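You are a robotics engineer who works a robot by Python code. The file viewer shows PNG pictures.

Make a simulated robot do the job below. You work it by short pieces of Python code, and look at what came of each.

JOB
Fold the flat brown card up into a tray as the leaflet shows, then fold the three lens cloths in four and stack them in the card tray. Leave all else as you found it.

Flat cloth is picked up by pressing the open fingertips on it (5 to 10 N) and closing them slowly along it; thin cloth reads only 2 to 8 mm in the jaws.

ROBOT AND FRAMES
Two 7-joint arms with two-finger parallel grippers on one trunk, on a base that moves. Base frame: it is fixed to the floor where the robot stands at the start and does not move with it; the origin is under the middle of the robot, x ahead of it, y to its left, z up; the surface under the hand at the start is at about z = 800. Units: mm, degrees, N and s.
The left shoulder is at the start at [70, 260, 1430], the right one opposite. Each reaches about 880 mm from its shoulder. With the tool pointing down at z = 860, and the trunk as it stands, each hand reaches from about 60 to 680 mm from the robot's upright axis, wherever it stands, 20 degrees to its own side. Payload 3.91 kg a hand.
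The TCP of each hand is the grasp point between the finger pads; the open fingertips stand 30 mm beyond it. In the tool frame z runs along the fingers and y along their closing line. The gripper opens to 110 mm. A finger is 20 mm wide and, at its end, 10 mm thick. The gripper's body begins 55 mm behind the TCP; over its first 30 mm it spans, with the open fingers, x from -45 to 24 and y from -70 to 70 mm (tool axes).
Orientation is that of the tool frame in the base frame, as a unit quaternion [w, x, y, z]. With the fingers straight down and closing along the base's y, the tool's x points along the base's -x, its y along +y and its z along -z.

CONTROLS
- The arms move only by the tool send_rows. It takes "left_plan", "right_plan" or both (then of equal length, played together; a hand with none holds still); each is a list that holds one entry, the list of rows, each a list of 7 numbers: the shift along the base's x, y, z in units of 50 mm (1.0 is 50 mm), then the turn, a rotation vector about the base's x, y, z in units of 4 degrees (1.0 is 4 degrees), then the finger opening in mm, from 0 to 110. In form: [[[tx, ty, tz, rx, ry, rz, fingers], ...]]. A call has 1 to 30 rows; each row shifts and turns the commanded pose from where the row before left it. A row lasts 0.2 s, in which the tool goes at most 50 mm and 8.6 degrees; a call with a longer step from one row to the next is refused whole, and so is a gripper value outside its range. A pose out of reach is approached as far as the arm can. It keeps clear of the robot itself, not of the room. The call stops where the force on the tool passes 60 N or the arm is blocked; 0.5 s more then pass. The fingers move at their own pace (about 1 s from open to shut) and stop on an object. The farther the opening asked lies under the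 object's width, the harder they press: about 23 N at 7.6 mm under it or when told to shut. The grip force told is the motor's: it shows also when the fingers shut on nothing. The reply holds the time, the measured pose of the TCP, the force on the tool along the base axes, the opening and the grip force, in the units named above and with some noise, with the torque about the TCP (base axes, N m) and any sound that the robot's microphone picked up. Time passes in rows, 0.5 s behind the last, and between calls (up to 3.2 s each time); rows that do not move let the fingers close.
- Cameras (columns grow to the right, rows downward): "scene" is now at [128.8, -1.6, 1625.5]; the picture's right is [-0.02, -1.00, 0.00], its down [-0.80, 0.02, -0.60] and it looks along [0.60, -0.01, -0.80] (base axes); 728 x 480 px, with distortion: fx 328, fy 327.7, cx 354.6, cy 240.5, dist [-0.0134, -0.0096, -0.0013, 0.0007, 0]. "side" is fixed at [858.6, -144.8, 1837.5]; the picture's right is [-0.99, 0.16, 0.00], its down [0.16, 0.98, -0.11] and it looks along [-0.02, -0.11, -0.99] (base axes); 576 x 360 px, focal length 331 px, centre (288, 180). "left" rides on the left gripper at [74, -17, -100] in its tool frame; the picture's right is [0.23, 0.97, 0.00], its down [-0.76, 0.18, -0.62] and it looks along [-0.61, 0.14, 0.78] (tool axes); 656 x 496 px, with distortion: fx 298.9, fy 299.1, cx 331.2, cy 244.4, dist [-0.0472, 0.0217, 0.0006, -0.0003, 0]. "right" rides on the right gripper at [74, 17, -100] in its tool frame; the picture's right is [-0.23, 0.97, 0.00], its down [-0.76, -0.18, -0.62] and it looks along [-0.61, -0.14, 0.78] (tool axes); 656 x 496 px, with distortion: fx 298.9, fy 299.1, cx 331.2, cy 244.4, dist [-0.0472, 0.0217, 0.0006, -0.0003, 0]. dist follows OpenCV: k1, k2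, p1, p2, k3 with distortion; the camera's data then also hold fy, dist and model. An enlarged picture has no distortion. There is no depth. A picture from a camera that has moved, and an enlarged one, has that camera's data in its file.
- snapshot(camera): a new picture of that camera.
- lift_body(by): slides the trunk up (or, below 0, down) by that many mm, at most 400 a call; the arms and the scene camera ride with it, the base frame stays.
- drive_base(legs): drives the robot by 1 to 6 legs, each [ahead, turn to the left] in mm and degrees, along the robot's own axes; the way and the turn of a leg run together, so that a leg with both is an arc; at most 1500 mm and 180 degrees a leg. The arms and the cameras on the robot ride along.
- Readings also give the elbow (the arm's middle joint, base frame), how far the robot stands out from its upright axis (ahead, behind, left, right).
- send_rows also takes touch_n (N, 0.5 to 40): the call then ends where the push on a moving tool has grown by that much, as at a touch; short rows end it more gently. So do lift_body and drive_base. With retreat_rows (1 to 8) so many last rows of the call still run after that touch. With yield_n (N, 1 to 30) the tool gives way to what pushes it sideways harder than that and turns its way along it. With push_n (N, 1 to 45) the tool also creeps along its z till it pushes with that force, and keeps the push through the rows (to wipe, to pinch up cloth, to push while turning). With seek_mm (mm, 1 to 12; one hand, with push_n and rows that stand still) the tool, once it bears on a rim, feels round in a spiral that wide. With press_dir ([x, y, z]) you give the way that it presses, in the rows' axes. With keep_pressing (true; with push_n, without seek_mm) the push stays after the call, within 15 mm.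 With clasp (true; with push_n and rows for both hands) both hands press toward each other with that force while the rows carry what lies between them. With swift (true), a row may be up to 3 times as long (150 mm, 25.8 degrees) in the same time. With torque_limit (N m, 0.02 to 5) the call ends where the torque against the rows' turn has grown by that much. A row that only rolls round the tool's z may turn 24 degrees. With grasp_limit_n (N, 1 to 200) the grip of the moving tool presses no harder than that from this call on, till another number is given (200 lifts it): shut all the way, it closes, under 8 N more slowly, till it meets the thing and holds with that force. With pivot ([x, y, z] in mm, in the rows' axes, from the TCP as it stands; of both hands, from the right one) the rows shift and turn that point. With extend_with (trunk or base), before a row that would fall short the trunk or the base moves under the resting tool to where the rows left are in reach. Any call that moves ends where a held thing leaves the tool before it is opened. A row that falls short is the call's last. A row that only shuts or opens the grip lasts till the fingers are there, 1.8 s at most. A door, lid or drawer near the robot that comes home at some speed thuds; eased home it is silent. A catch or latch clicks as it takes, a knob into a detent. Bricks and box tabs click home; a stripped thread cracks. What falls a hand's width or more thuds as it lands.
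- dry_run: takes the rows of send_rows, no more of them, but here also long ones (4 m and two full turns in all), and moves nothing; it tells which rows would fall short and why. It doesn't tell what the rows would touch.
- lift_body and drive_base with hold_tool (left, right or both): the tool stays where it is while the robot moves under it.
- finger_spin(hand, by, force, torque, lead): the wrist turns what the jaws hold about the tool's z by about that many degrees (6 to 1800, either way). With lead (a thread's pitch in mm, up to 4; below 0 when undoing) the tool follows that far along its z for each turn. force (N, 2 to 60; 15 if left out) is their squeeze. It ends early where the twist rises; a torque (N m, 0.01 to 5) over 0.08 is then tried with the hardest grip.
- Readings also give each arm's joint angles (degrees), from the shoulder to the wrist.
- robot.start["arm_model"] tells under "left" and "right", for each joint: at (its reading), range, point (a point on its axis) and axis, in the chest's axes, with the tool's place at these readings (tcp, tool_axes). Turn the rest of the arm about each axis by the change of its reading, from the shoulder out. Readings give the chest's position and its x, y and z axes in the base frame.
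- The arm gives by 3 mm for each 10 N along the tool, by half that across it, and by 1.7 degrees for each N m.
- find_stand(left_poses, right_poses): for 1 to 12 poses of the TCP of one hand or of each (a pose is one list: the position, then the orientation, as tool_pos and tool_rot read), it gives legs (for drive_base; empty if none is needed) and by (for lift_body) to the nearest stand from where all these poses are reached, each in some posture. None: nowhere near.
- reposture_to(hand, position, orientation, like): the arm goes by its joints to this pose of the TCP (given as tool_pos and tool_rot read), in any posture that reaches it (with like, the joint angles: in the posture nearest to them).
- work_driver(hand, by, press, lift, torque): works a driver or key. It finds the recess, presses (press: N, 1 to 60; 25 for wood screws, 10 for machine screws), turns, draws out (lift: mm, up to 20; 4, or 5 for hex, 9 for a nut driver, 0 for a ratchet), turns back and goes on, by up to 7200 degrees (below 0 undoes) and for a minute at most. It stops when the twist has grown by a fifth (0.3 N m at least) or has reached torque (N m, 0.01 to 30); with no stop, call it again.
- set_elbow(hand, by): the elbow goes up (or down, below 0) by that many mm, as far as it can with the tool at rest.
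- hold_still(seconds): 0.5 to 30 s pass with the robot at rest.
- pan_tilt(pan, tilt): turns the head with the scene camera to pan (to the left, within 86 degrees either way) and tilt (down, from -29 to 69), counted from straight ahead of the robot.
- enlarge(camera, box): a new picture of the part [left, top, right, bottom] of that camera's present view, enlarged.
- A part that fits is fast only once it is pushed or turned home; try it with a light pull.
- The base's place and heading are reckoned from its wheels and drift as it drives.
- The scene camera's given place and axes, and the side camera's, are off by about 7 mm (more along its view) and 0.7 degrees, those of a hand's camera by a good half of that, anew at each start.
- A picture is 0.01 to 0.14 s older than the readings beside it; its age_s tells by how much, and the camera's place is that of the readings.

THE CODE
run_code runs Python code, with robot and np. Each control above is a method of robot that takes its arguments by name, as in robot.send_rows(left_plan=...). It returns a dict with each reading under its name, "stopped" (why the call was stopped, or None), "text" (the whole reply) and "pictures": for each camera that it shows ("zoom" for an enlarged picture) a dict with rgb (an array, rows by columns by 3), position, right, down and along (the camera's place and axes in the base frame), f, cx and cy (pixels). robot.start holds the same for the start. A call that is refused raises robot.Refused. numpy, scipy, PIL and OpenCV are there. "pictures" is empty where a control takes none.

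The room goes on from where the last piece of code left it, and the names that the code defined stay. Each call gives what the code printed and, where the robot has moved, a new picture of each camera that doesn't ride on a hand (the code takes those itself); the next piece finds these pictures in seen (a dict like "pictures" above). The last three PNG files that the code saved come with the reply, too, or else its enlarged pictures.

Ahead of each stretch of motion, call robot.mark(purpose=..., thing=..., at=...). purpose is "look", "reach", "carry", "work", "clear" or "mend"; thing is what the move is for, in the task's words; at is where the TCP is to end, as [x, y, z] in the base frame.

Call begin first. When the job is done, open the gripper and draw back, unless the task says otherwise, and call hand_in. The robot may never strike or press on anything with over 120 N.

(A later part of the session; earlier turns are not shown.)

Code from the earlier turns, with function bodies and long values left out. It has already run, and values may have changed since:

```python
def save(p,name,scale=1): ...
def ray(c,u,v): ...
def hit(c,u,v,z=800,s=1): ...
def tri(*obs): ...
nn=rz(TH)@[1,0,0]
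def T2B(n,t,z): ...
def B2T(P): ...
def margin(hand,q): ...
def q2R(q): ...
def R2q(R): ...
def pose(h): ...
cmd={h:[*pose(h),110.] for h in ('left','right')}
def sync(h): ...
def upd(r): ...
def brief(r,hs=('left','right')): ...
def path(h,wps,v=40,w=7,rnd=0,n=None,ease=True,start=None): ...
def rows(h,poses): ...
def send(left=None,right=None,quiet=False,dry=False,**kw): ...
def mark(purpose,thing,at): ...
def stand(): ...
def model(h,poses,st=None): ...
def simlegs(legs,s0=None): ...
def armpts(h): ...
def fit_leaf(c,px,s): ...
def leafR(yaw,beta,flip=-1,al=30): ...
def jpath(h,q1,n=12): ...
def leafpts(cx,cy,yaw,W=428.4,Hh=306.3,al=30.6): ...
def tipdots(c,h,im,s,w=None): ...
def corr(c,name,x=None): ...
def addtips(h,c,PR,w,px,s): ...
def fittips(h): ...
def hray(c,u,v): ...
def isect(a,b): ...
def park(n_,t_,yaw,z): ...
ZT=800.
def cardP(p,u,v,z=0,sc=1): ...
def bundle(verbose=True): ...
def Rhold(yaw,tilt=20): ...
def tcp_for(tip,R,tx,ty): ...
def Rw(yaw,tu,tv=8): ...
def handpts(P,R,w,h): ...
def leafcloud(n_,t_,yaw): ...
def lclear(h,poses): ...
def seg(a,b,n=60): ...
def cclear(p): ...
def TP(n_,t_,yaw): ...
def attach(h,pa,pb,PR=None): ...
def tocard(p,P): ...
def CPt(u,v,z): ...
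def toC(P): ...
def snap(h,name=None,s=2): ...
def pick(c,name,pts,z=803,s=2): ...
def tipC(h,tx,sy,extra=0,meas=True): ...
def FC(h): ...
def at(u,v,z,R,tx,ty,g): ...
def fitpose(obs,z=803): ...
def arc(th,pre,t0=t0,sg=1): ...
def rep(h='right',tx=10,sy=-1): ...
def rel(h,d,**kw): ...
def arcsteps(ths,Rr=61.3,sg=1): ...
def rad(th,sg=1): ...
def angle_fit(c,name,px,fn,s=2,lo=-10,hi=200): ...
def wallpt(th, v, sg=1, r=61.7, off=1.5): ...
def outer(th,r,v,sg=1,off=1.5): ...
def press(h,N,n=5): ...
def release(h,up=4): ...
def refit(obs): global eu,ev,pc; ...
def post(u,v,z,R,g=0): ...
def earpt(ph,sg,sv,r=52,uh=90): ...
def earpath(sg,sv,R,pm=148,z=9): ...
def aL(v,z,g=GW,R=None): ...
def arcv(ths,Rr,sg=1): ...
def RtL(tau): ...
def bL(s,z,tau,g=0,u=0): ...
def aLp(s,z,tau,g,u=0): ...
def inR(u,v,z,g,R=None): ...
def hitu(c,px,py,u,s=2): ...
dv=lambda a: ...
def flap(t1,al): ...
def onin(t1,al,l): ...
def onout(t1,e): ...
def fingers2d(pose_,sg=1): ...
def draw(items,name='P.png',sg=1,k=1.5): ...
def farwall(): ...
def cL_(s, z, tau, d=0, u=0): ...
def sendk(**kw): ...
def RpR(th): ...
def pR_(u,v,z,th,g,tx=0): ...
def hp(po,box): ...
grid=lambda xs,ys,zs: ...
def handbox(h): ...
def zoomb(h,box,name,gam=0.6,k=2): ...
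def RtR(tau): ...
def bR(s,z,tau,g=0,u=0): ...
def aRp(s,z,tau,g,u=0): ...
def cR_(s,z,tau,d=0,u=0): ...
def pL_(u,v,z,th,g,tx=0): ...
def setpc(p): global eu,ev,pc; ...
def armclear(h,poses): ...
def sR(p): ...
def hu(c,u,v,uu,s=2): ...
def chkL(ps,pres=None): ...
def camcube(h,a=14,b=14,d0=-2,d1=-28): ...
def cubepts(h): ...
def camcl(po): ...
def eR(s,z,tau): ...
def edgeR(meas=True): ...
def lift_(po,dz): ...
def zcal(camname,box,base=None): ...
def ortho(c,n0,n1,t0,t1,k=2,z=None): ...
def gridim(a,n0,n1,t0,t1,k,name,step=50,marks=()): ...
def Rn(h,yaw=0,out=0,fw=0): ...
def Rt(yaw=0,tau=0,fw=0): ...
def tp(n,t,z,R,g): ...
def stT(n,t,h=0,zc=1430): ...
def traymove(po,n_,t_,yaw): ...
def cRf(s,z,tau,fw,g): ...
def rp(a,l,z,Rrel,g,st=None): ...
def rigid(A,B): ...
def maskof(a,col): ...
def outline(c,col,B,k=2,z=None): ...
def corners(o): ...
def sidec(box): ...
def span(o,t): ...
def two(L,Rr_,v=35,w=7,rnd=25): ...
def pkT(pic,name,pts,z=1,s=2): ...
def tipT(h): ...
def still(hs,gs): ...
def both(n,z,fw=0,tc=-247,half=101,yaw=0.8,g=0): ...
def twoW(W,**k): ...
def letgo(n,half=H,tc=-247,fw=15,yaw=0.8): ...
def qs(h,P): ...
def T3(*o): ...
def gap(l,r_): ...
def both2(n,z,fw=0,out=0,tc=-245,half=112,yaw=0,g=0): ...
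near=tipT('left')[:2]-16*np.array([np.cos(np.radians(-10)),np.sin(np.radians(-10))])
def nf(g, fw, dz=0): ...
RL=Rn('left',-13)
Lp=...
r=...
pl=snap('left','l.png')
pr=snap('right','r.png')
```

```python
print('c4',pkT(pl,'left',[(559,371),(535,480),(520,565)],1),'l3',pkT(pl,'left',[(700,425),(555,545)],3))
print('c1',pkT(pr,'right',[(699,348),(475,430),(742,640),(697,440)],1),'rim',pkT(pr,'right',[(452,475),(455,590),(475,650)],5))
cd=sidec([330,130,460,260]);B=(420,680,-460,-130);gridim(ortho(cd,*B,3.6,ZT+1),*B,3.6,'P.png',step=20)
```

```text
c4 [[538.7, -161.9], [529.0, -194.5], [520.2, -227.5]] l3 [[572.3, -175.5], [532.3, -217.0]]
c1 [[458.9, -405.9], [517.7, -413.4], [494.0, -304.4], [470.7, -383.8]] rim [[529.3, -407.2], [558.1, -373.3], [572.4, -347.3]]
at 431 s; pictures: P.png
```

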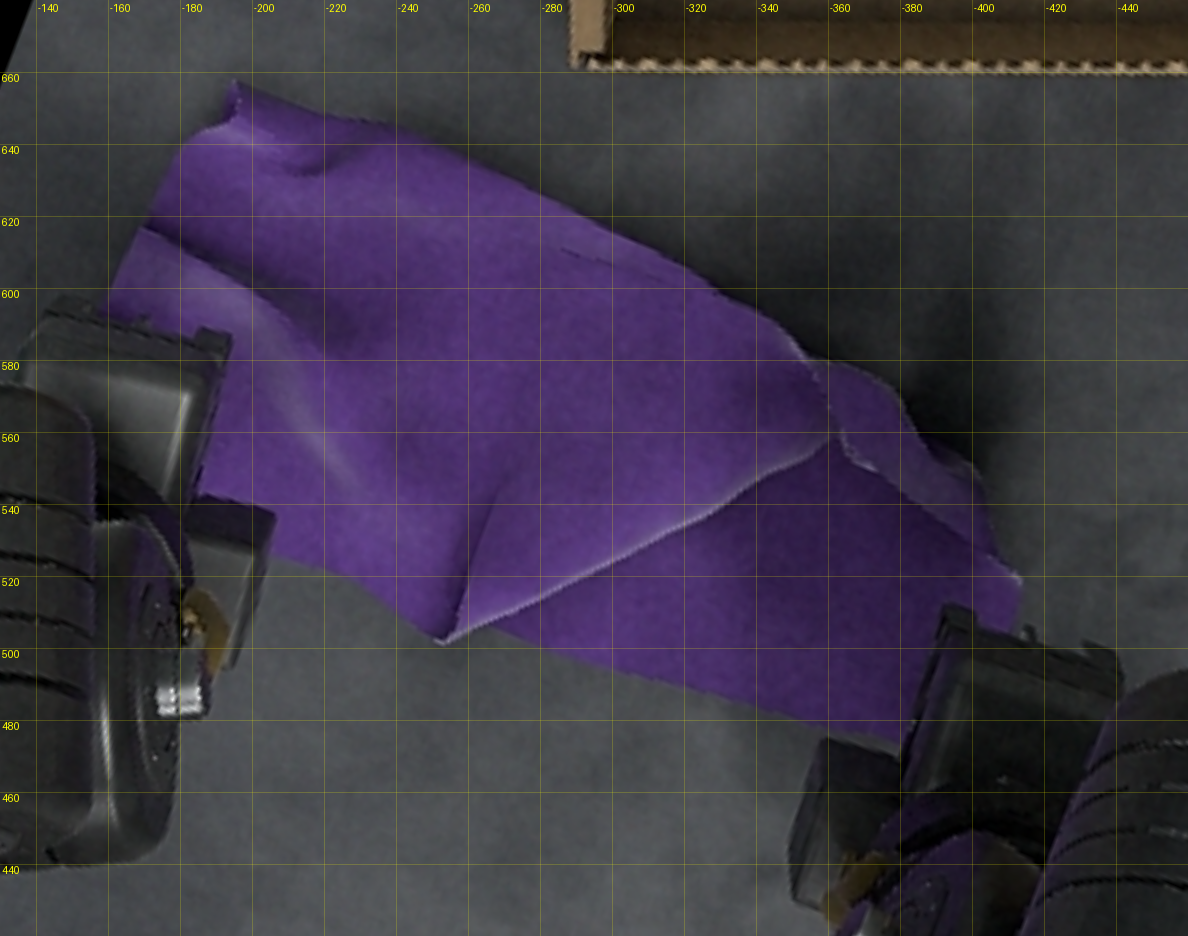

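```python
sync('left');sync('right')
near=tipT('left')[:2].copy();RL=Rn('left',-13)
def nf(g):
    y=RL[:,1]*np.sign(RL[:,1]@nn);return (T2B(*near,ZT+1.5)+y*g/2-RL@[0,0,30],RL,g)
RR=Rn('right',-16)
Rp=[tp(482,-394,8,RR,0),tp(488,-390,14,RR,24),tp(500,-382,14,RR,44),tp(508,-378,10,RR,50),tp(508,-378,4,RR,50)]
r=send(right=Rp,quiet=True);print(tipT('right'))
Lp=[nf(0)]*2+[nf(g) for g in (14,22,30,38,46,54,54)]
r=send(left=Lp,right=[tuple(cmd['right'])]*len(Lp),push_n=7,keep_pressing=True)
print(tipT('left'),tipT('right'))
pl=snap('left','l.png');pr=snap('right','r.png')
```

```text
[ 508.1 -378.3    2.6]
t 434.5 stopped: None
  left [608.1 -56.9 831.4] z [0.004, 0.001, -1.0] F [-1.4, -0.9, 6.1] M [-0.02, -0.14, -0.05] w 53.6 g 0.1 q [53.9, -13.5, -116.3, 67.3, -60.9, -26.2, 67.6] el [588.0, 152.0, 1206.0]
  right [ 573.9 -267.7  831.6] z [0.0, 0.003, -1.0] F [0.1, -0.2, 6.2] M [0.09, -0.08, -0.05] w 50.4 g 0.1 q [42.7, 41.7, -107.5, 109.2, -47.7, -47.7, 72.0] el [648.0, -485.0, 1201.0]
  > left joints allow a turn about the tool's z of: [80.0, -150.0]
  > right joints allow a turn about the tool's z of: [110.0, -260.0]
  > stops so far: 5, the hardest at 78 N
[ 584.4 -178.     1.4] [ 508.4 -377.5    1.6]
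at 434 s; pictures: scene, side, l.png, r.png
```

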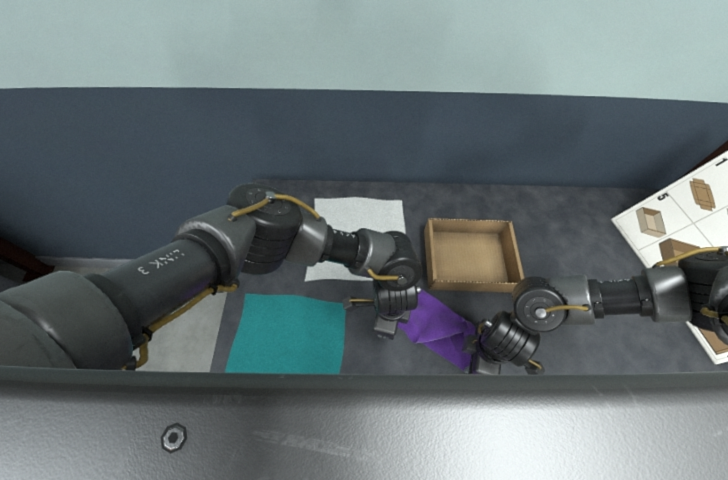

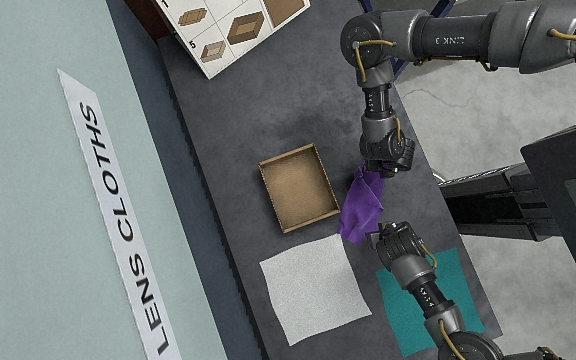

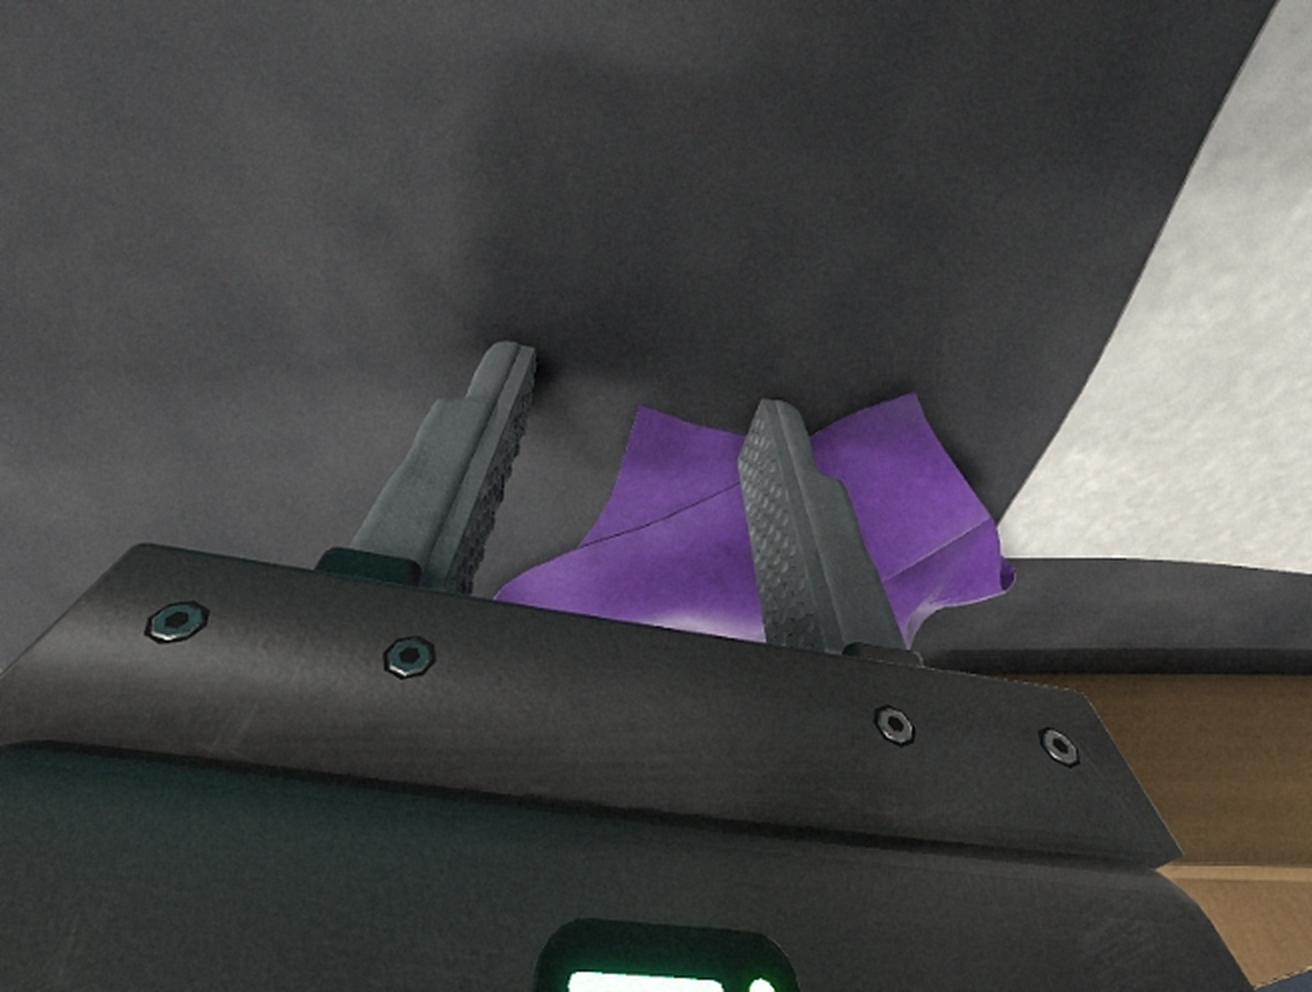

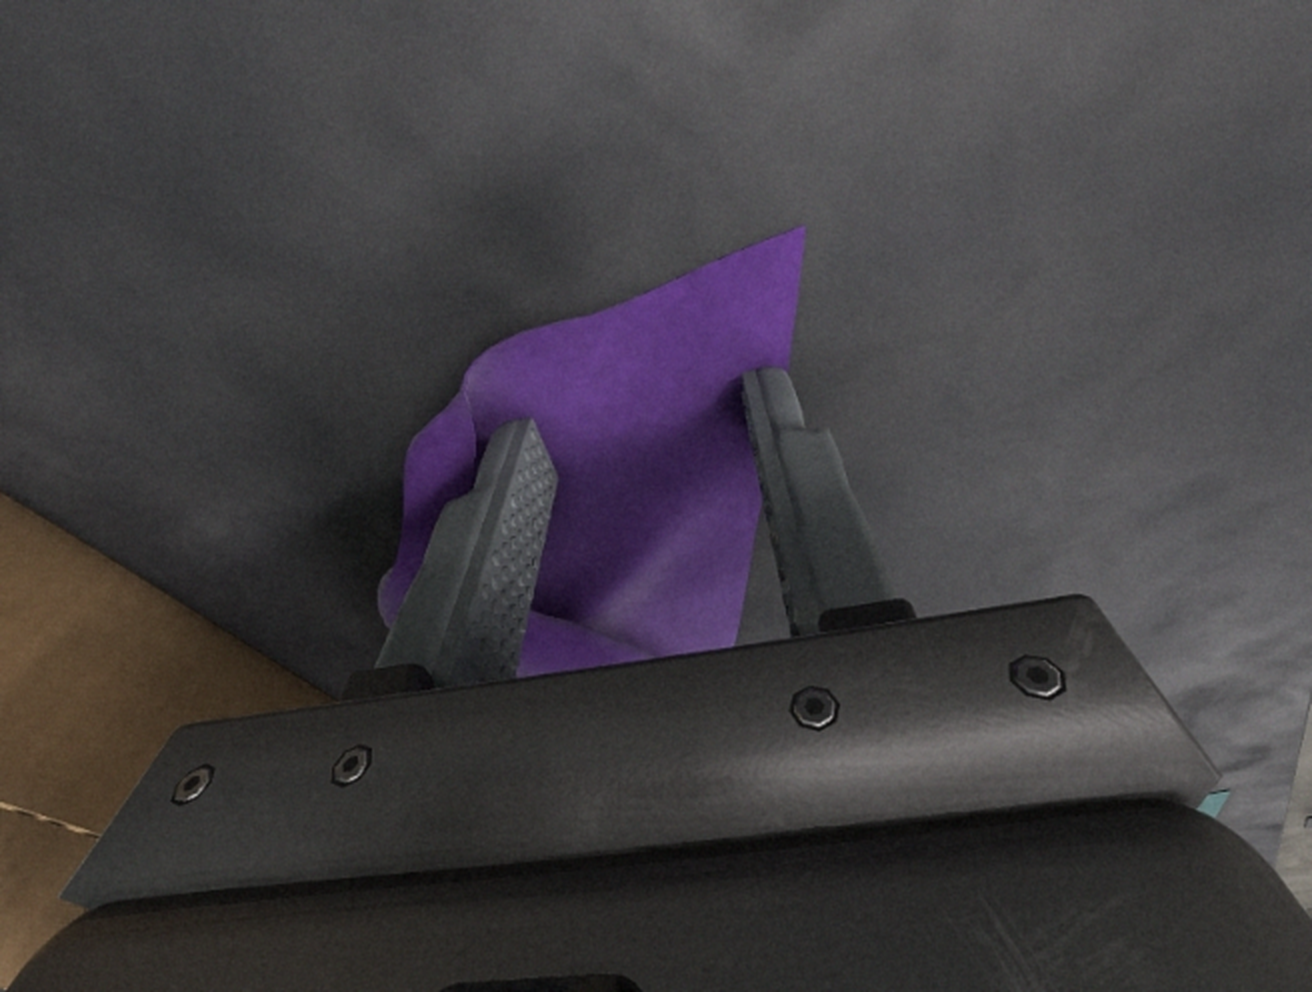

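```python
sync('left');sync('right')
mark('mend','purple lens cloth',pose('right')[0])
r=send(**still(('right',),[50,45,40,35,30,25,20,15,0,0,0]),push_n=8)
pr=snap('right','r.png')
for out in (10,20,30):
    W=[tp(520,-380,100,Rn('right',-10,out*.4),0),tp(560,-350,230,Rn('right',-4,out*.8),0),tp(590,-330,335,Rn('right',0,out),0)]
    print(out,[np.round(q).astype(int).tolist()+[round(float(e))] for q,e,*_ in model('right',W)])
```

```text
t 437.7 stopped: None
  right [ 573.5 -268.   831.6] z [0.0, 0.006, -1.0] F [0.2, 0.2, 6.8] M [0.08, -0.04, 0.01] w 2.5 g 22.5 q [42.5, 41.9, -107.4, 109.3, -47.3, -47.6, 71.4] el [647.0, -487.0, 1202.0]
  > right joints allow a turn about the tool's z of: [110.0, -260.0]
  > stops so far: 5, the hardest at 78 N
10 [[54, 47, -108, 128, -61, -45, 82, 0], [90, 40, -126, 143, -58, -30, 99, 0], [123, 29, -146, 143, -33, -8, 96, 10]]
20 [[51, 52, -106, 128, -53, -44, 71, 0], [72, 54, -102, 143, -64, -27, 85, 0], [121, 42, -146, 143, -30, -8, 84, 7]]
30 [[48, 57, -104, 127, -44, -42, 61, 0], [66, 63, -97, 140, -53, -23, 69, 0], [119, 54, -146, 143, -27, -6, 73, 0]]
at 438 s; pictures: scene, side, r.png
```

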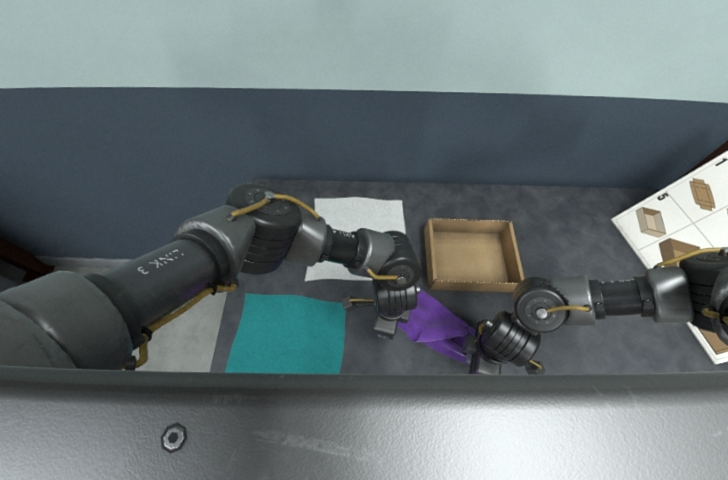

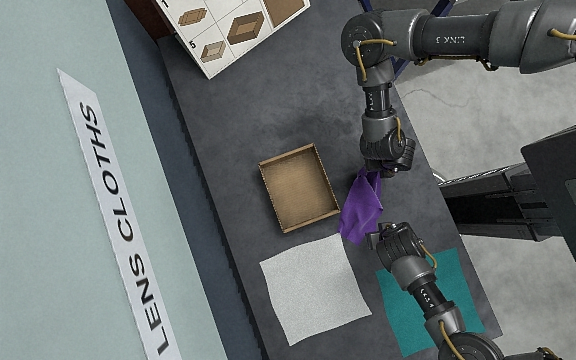

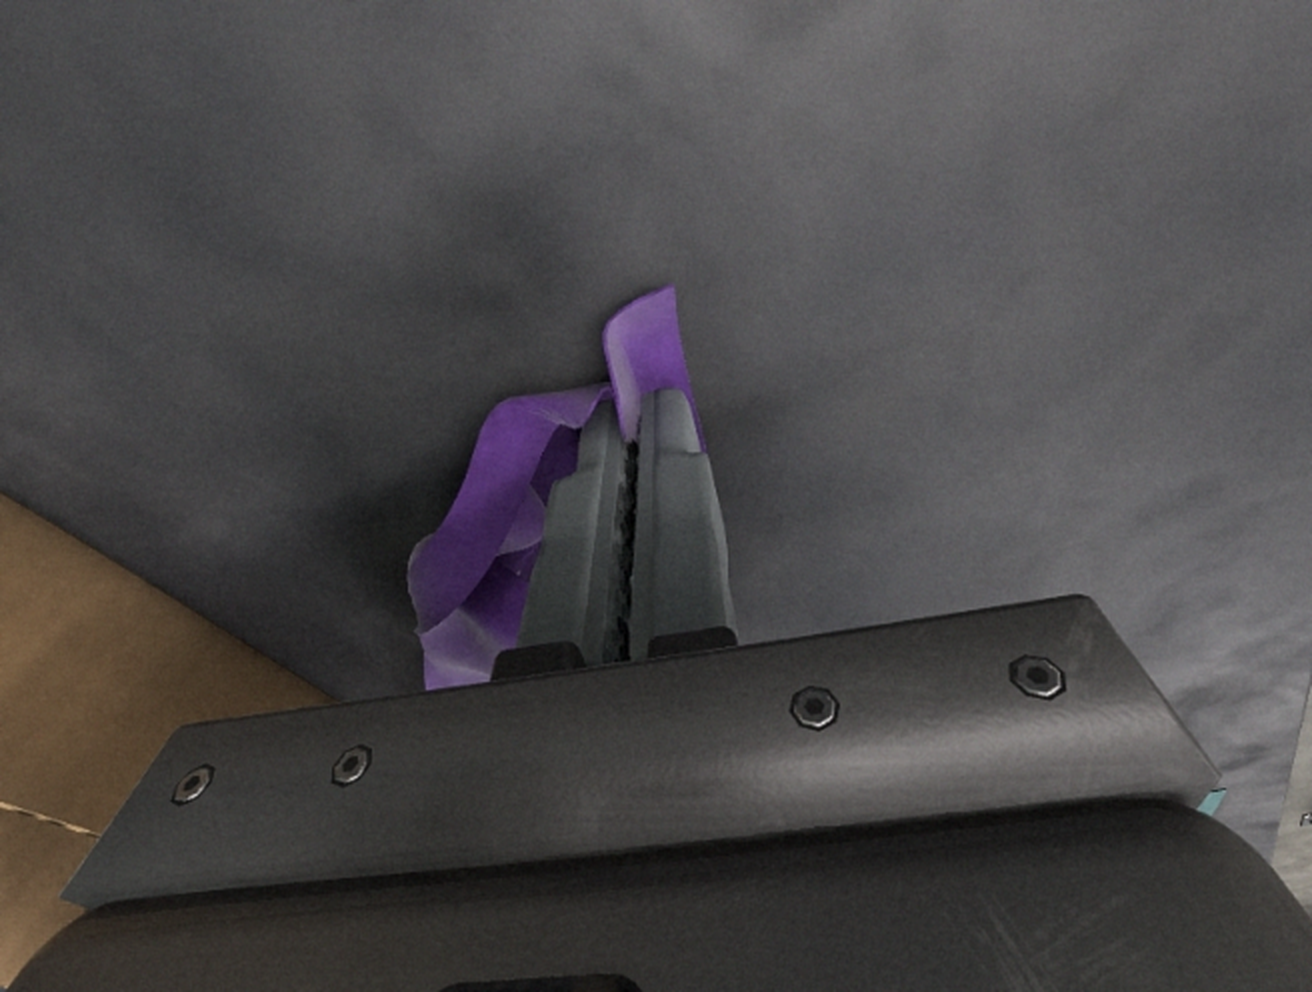

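```python
cmd['right'][2]=0
Lp=path('left',[tp(584,-176,30,Rn('left',-12,3),54),tp(570,-90,90,Rn('left',-5,25),54),tp(565,-30,130,Rn('left',0,45),54)],v=25,rnd=15)
best=None
for out in (30,40,50):
    W=[tp(515,-372,50,Rn('right',-14,out*.2),0),tp(550,-320,180,Rn('right',-6,out*.7),0),tp(580,-255,320,Rn('right',0,out),0)]
    Rp=[tuple(cmd['right'])]*3+path('right',W,v=22,rnd=20)
    print(out,len(Lp),len(Rp),[np.round(q).astype(int).tolist()+[round(float(e))] for q,e,*_ in model('right',Rp[6::4]+[Rp[-1]])]);r=send(left=Lp,right=Rp,dry=True)
```

```text
30 11 21 [[47, 49, -105, 122, -47, -46, 69, 0], [55, 53, -102, 133, -51, -38, 71, 0], [66, 52, -100, 141, -56, -30, 79, 0], [108, 36, -146, 143, -17, -22, 81, 3], [112, 35, -146, 143, -15, -17, 82, 5]]
every row is in reach
40 11 20 [[46, 52, -104, 122, -42, -44, 62, 0], [52, 59, -100, 132, -41, -33, 59, 0], [61, 60, -96, 139, -44, -23, 65, 0], [79, 58, -102, 143, -41, -14, 74, 0], [88, 56, -114, 143, -34, -14, 74, 0]]
every row is in reach
50 11 20 [[44, 54, -104, 122, -36, -41, 56, 0], [48, 63, -99, 130, -31, -27, 49, 0], [55, 65, -95, 136, -33, -16, 53, 0], [63, 65, -90, 140, -35, -7, 61, 0], [64, 65, -90, 140, -35, -6, 62, 0]]
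every row is in reach
at 438 s; pictures: scene, side
```

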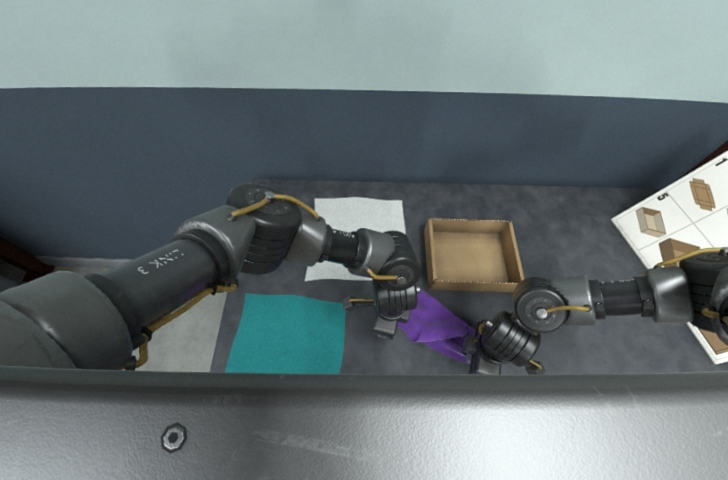

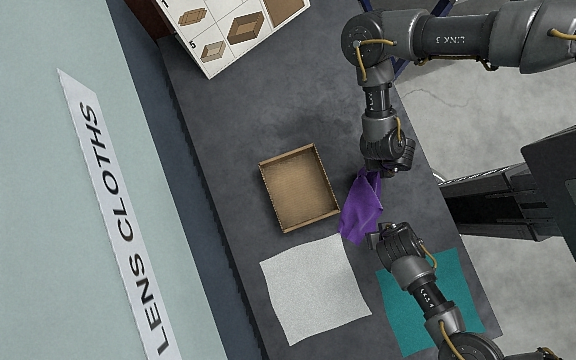

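```python
out=36
Lp=path('left',[tp(584,-176,30,Rn('left',-12,3),54),tp(580,-70,90,Rn('left',-5,25),54),tp(585,20,130,Rn('left',0,45),54)],v=27,rnd=15)
W=[tp(515,-372,50,Rn('right',-14,out*.2),0),tp(560,-305,180,Rn('right',-6,out*.7),0),tp(600,-215,320,Rn('right',0,out),0)]
Rp=[tuple(cmd['right'])]*3+path('right',W,v=22,rnd=20)
print([np.round(q).astype(int).tolist()+[round(float(e))] for q,e,*_ in model('right',Rp[6::4]+[Rp[-1]])]);r=send(left=Lp,right=Rp,dry=True);assert 'every row' in r['text']
mark('mend','purple lens cloth',Rp[-1][0])
r=send(left=Lp,right=Rp)
pl=snap('left','l.png');pr=snap('right','r.png');cs=zcal('scene',[330,220,500,360]);save(cs,'z.png',2)
```

```text
[[47, 50, -105, 122, -44, -44, 66, 0], [54, 54, -101, 131, -46, -36, 66, 0], [64, 52, -97, 138, -50, -27, 74, 0], [74, 47, -94, 141, -53, -19, 84, 0], [77, 46, -92, 141, -53, -16, 87, 0]]
every row is in reach
t 442.5 stopped: None
  left [566.4 159.1 948.5] z [0.134, -0.687, -0.714] F [-0.4, -0.5, -0.1] M [0.04, -0.05, 0.05] w 53.8 g 0.2 q [53.0, 50.1, -105.4, 111.9, -21.2, -4.5, 38.5] el [425.0, 511.0, 1263.0]
  right [ 635.5 -107.8 1141.3] z [-0.122, 0.572, -0.811] F [0.0, -0.4, 1.0] M [-0.05, -0.03, -0.03] w 2.5 g 23.1 q [76.8, 45.7, -91.7, 140.5, -53.0, -15.3, 86.9] el [731.1, -486.0, 1363.0]
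  > left joints allow a turn about the tool's z of: [220.0, -140.0]
  > right joints allow a turn about the tool's z of: [80.0, -260.0]
  > stops so far: 5, the hardest at 78 N
at 446 s; pictures: scene, side, l.png, r.png, z.png
```

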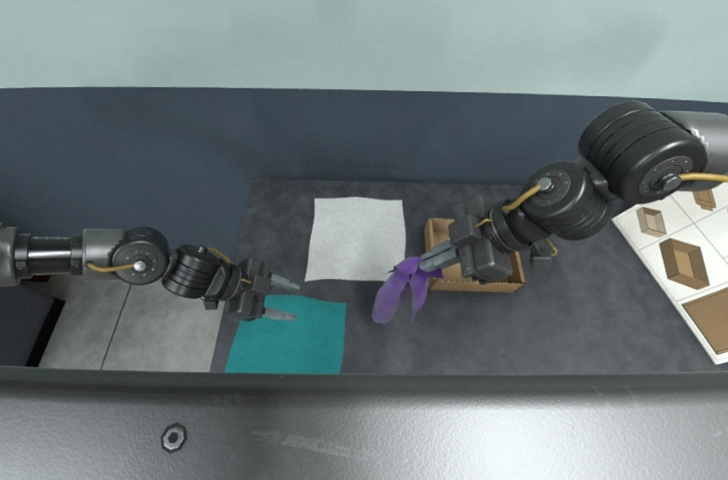

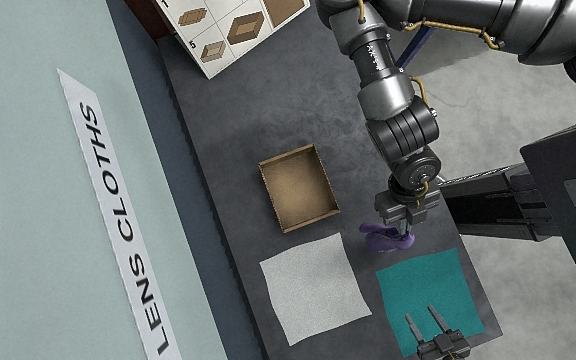

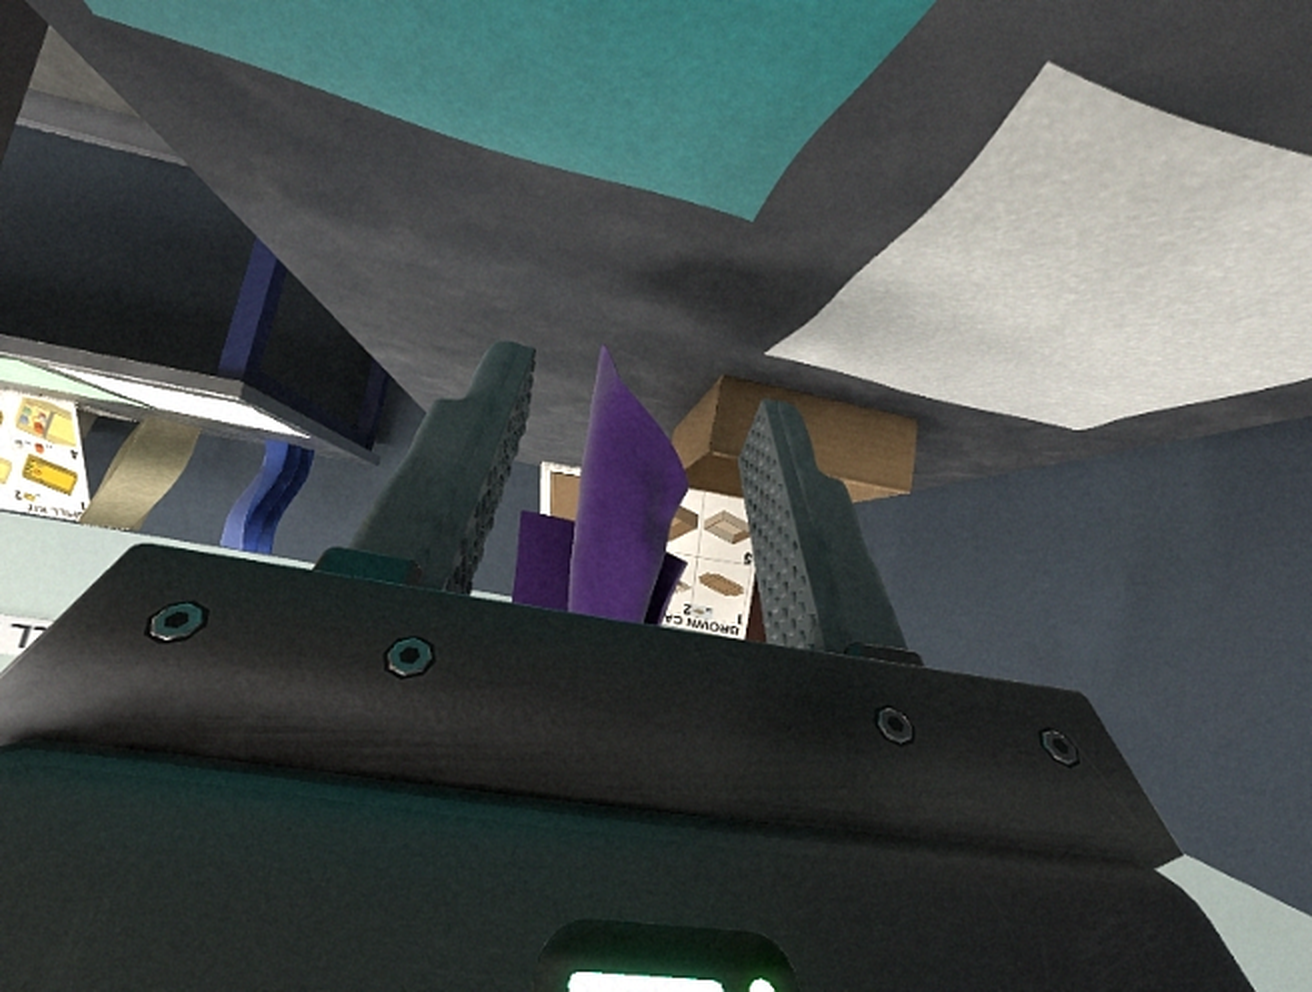

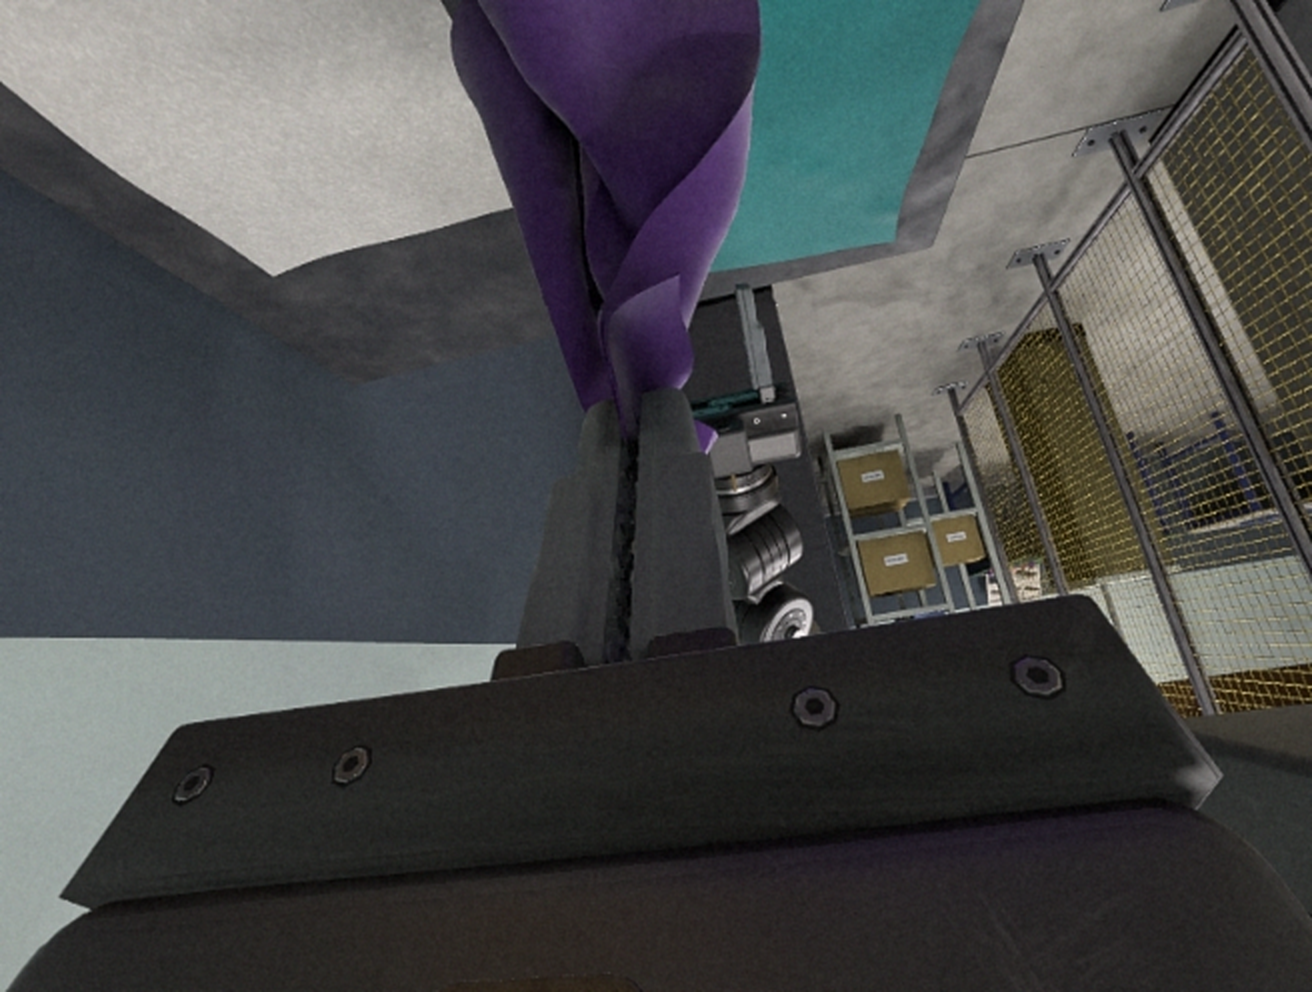

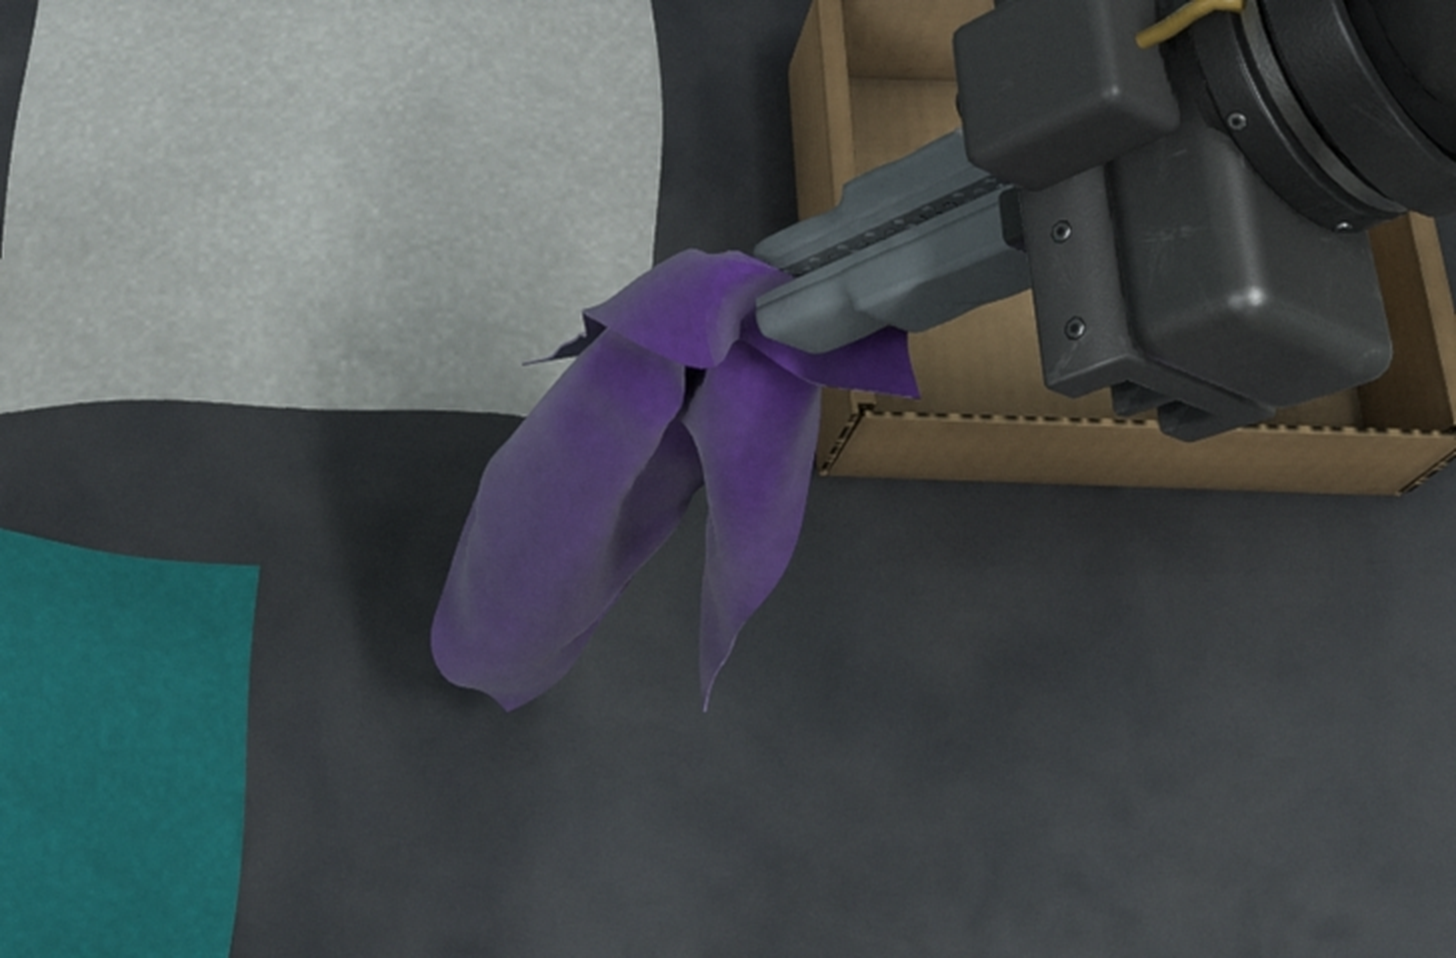

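```python
import inspect
pl=snap('left','l.png',2);pr=snap('right','r.png',2)
cs=zcal('scene',[300,200,520,380]);save(cs,'cs.png',2)
print(cs['rgb'].shape, tipT('left'),tipT('right'))
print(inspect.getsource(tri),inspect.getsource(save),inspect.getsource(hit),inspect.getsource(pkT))
```

```text
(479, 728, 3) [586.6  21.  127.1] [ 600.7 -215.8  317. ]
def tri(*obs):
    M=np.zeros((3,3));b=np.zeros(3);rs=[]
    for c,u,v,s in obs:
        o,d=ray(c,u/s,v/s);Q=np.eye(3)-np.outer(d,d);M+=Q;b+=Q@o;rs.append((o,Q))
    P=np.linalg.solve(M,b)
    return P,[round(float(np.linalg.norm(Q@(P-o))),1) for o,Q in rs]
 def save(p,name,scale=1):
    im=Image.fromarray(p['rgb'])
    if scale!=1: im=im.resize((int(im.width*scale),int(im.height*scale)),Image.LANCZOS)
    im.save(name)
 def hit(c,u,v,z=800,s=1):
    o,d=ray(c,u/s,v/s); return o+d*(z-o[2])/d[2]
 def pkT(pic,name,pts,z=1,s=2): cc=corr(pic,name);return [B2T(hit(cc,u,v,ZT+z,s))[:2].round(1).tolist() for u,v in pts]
at 446 s; pictures: l.png, r.png, cs.png
```

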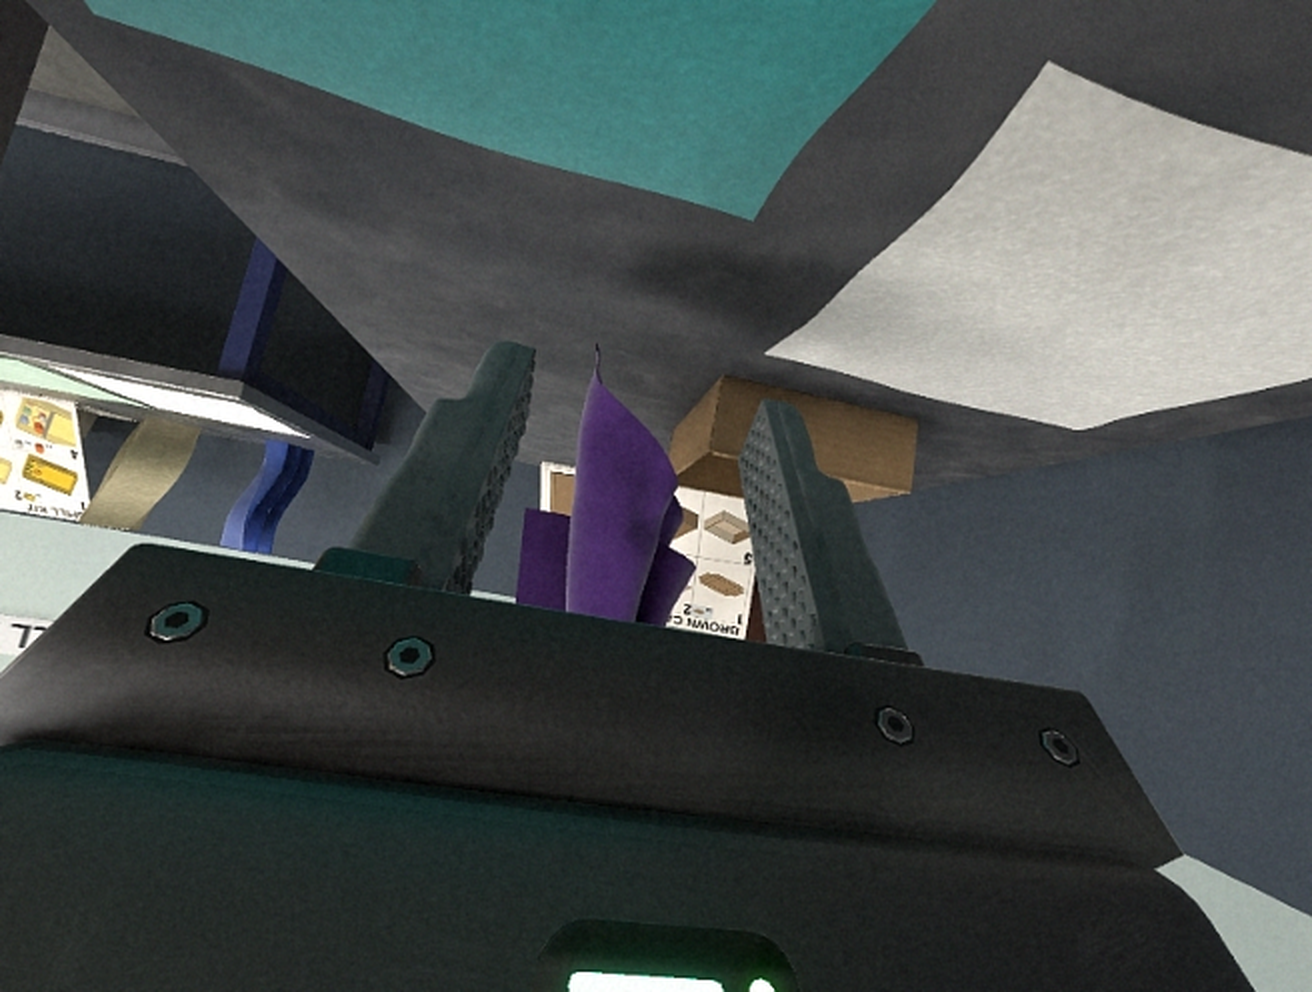

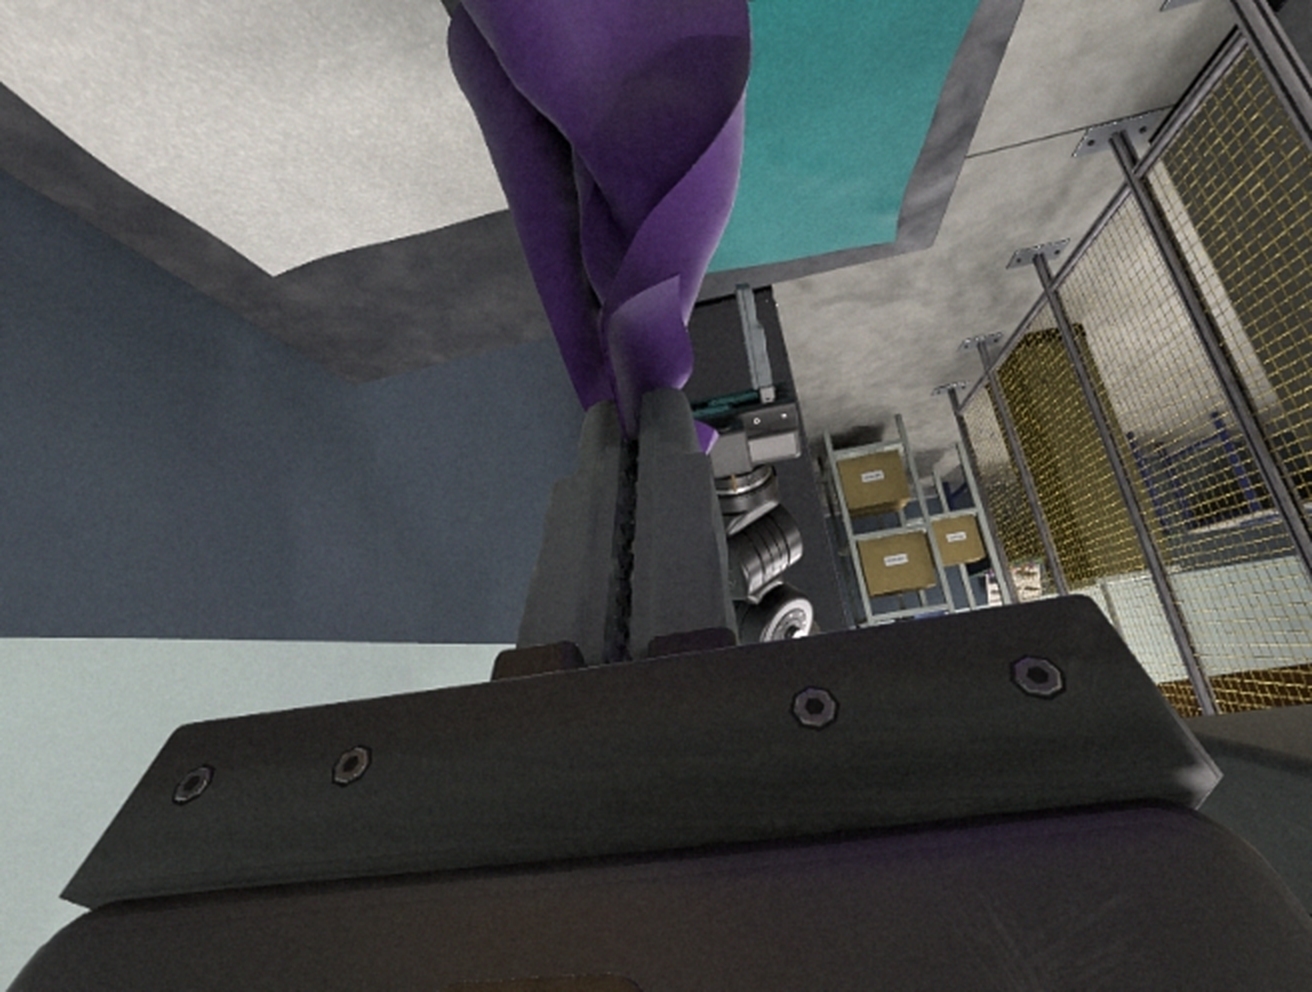

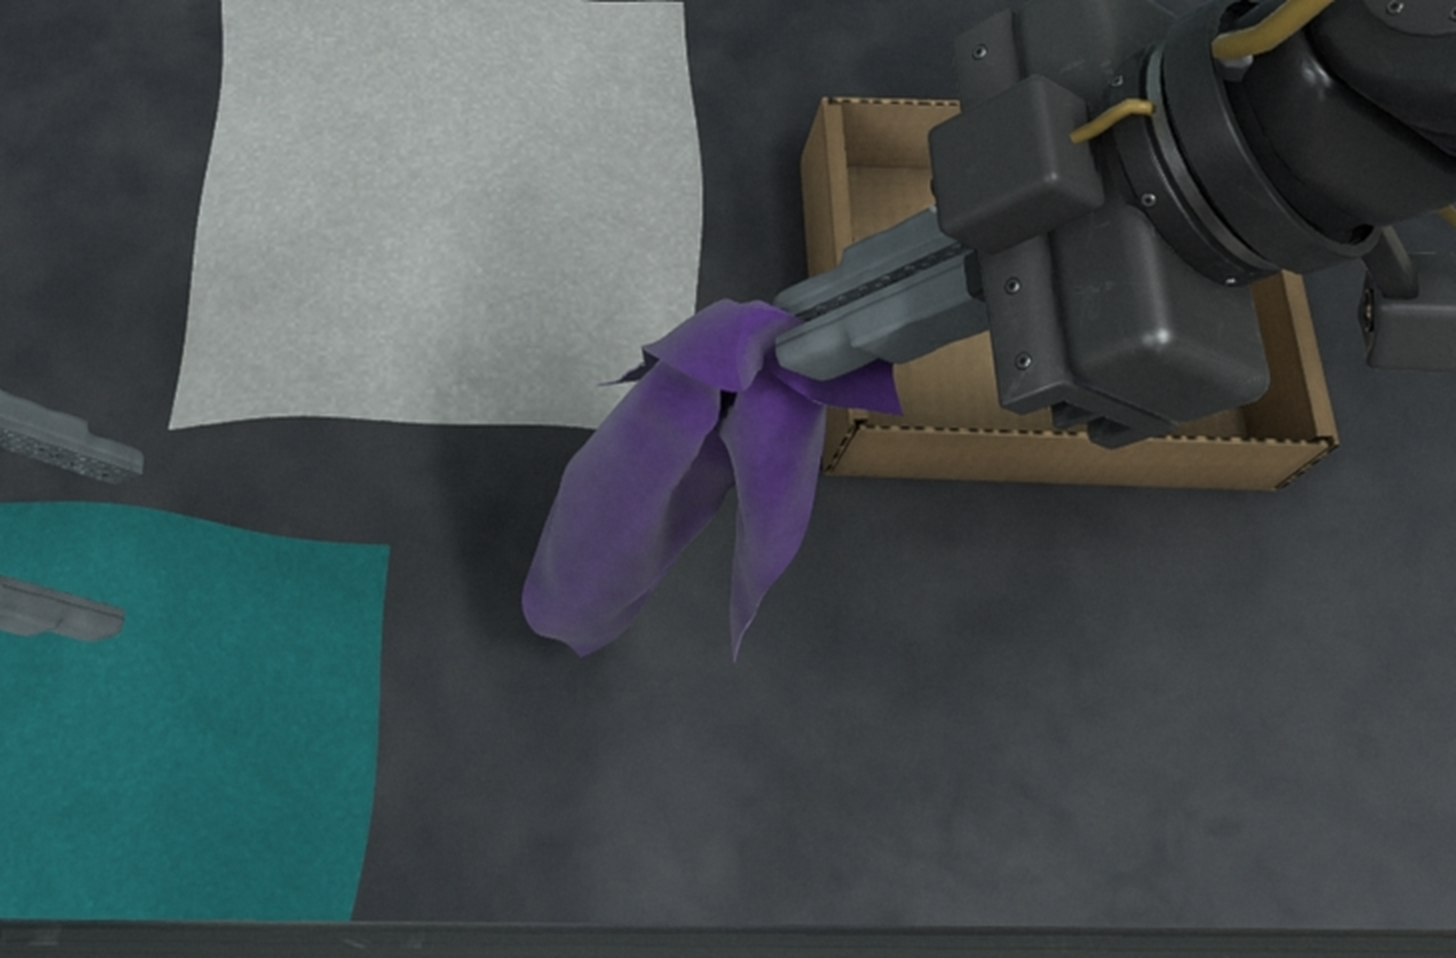

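```python
cl=zcal('left',[230,150,390,320]);save(cl,'cl.png',2)
sd=robot.snapshot(camera='side')['pictures']['side'];save(sd,'sd.png',2)
print(cl['rgb'].shape)
PL=corr(pl,'left')
print('corner3',T3((cs,583,656,2),(PL,598,345,2)))
print('near',T3((cs,735,662,2),(PL,525,509,2)))
print('far',T3((cs,599,384,2),(PL,695,565,2)))
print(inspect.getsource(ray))
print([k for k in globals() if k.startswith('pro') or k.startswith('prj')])
```

```text
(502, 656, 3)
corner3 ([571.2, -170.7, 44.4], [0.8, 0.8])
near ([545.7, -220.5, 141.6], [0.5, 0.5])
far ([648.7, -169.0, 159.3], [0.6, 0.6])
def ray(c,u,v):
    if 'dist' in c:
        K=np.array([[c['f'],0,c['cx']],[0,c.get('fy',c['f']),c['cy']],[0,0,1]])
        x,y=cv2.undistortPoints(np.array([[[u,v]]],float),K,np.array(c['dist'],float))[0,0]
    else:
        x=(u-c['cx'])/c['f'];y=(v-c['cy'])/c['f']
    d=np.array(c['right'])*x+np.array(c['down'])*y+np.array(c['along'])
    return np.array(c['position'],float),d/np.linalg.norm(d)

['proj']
at 446 s; pictures: cl.png, sd.png
```

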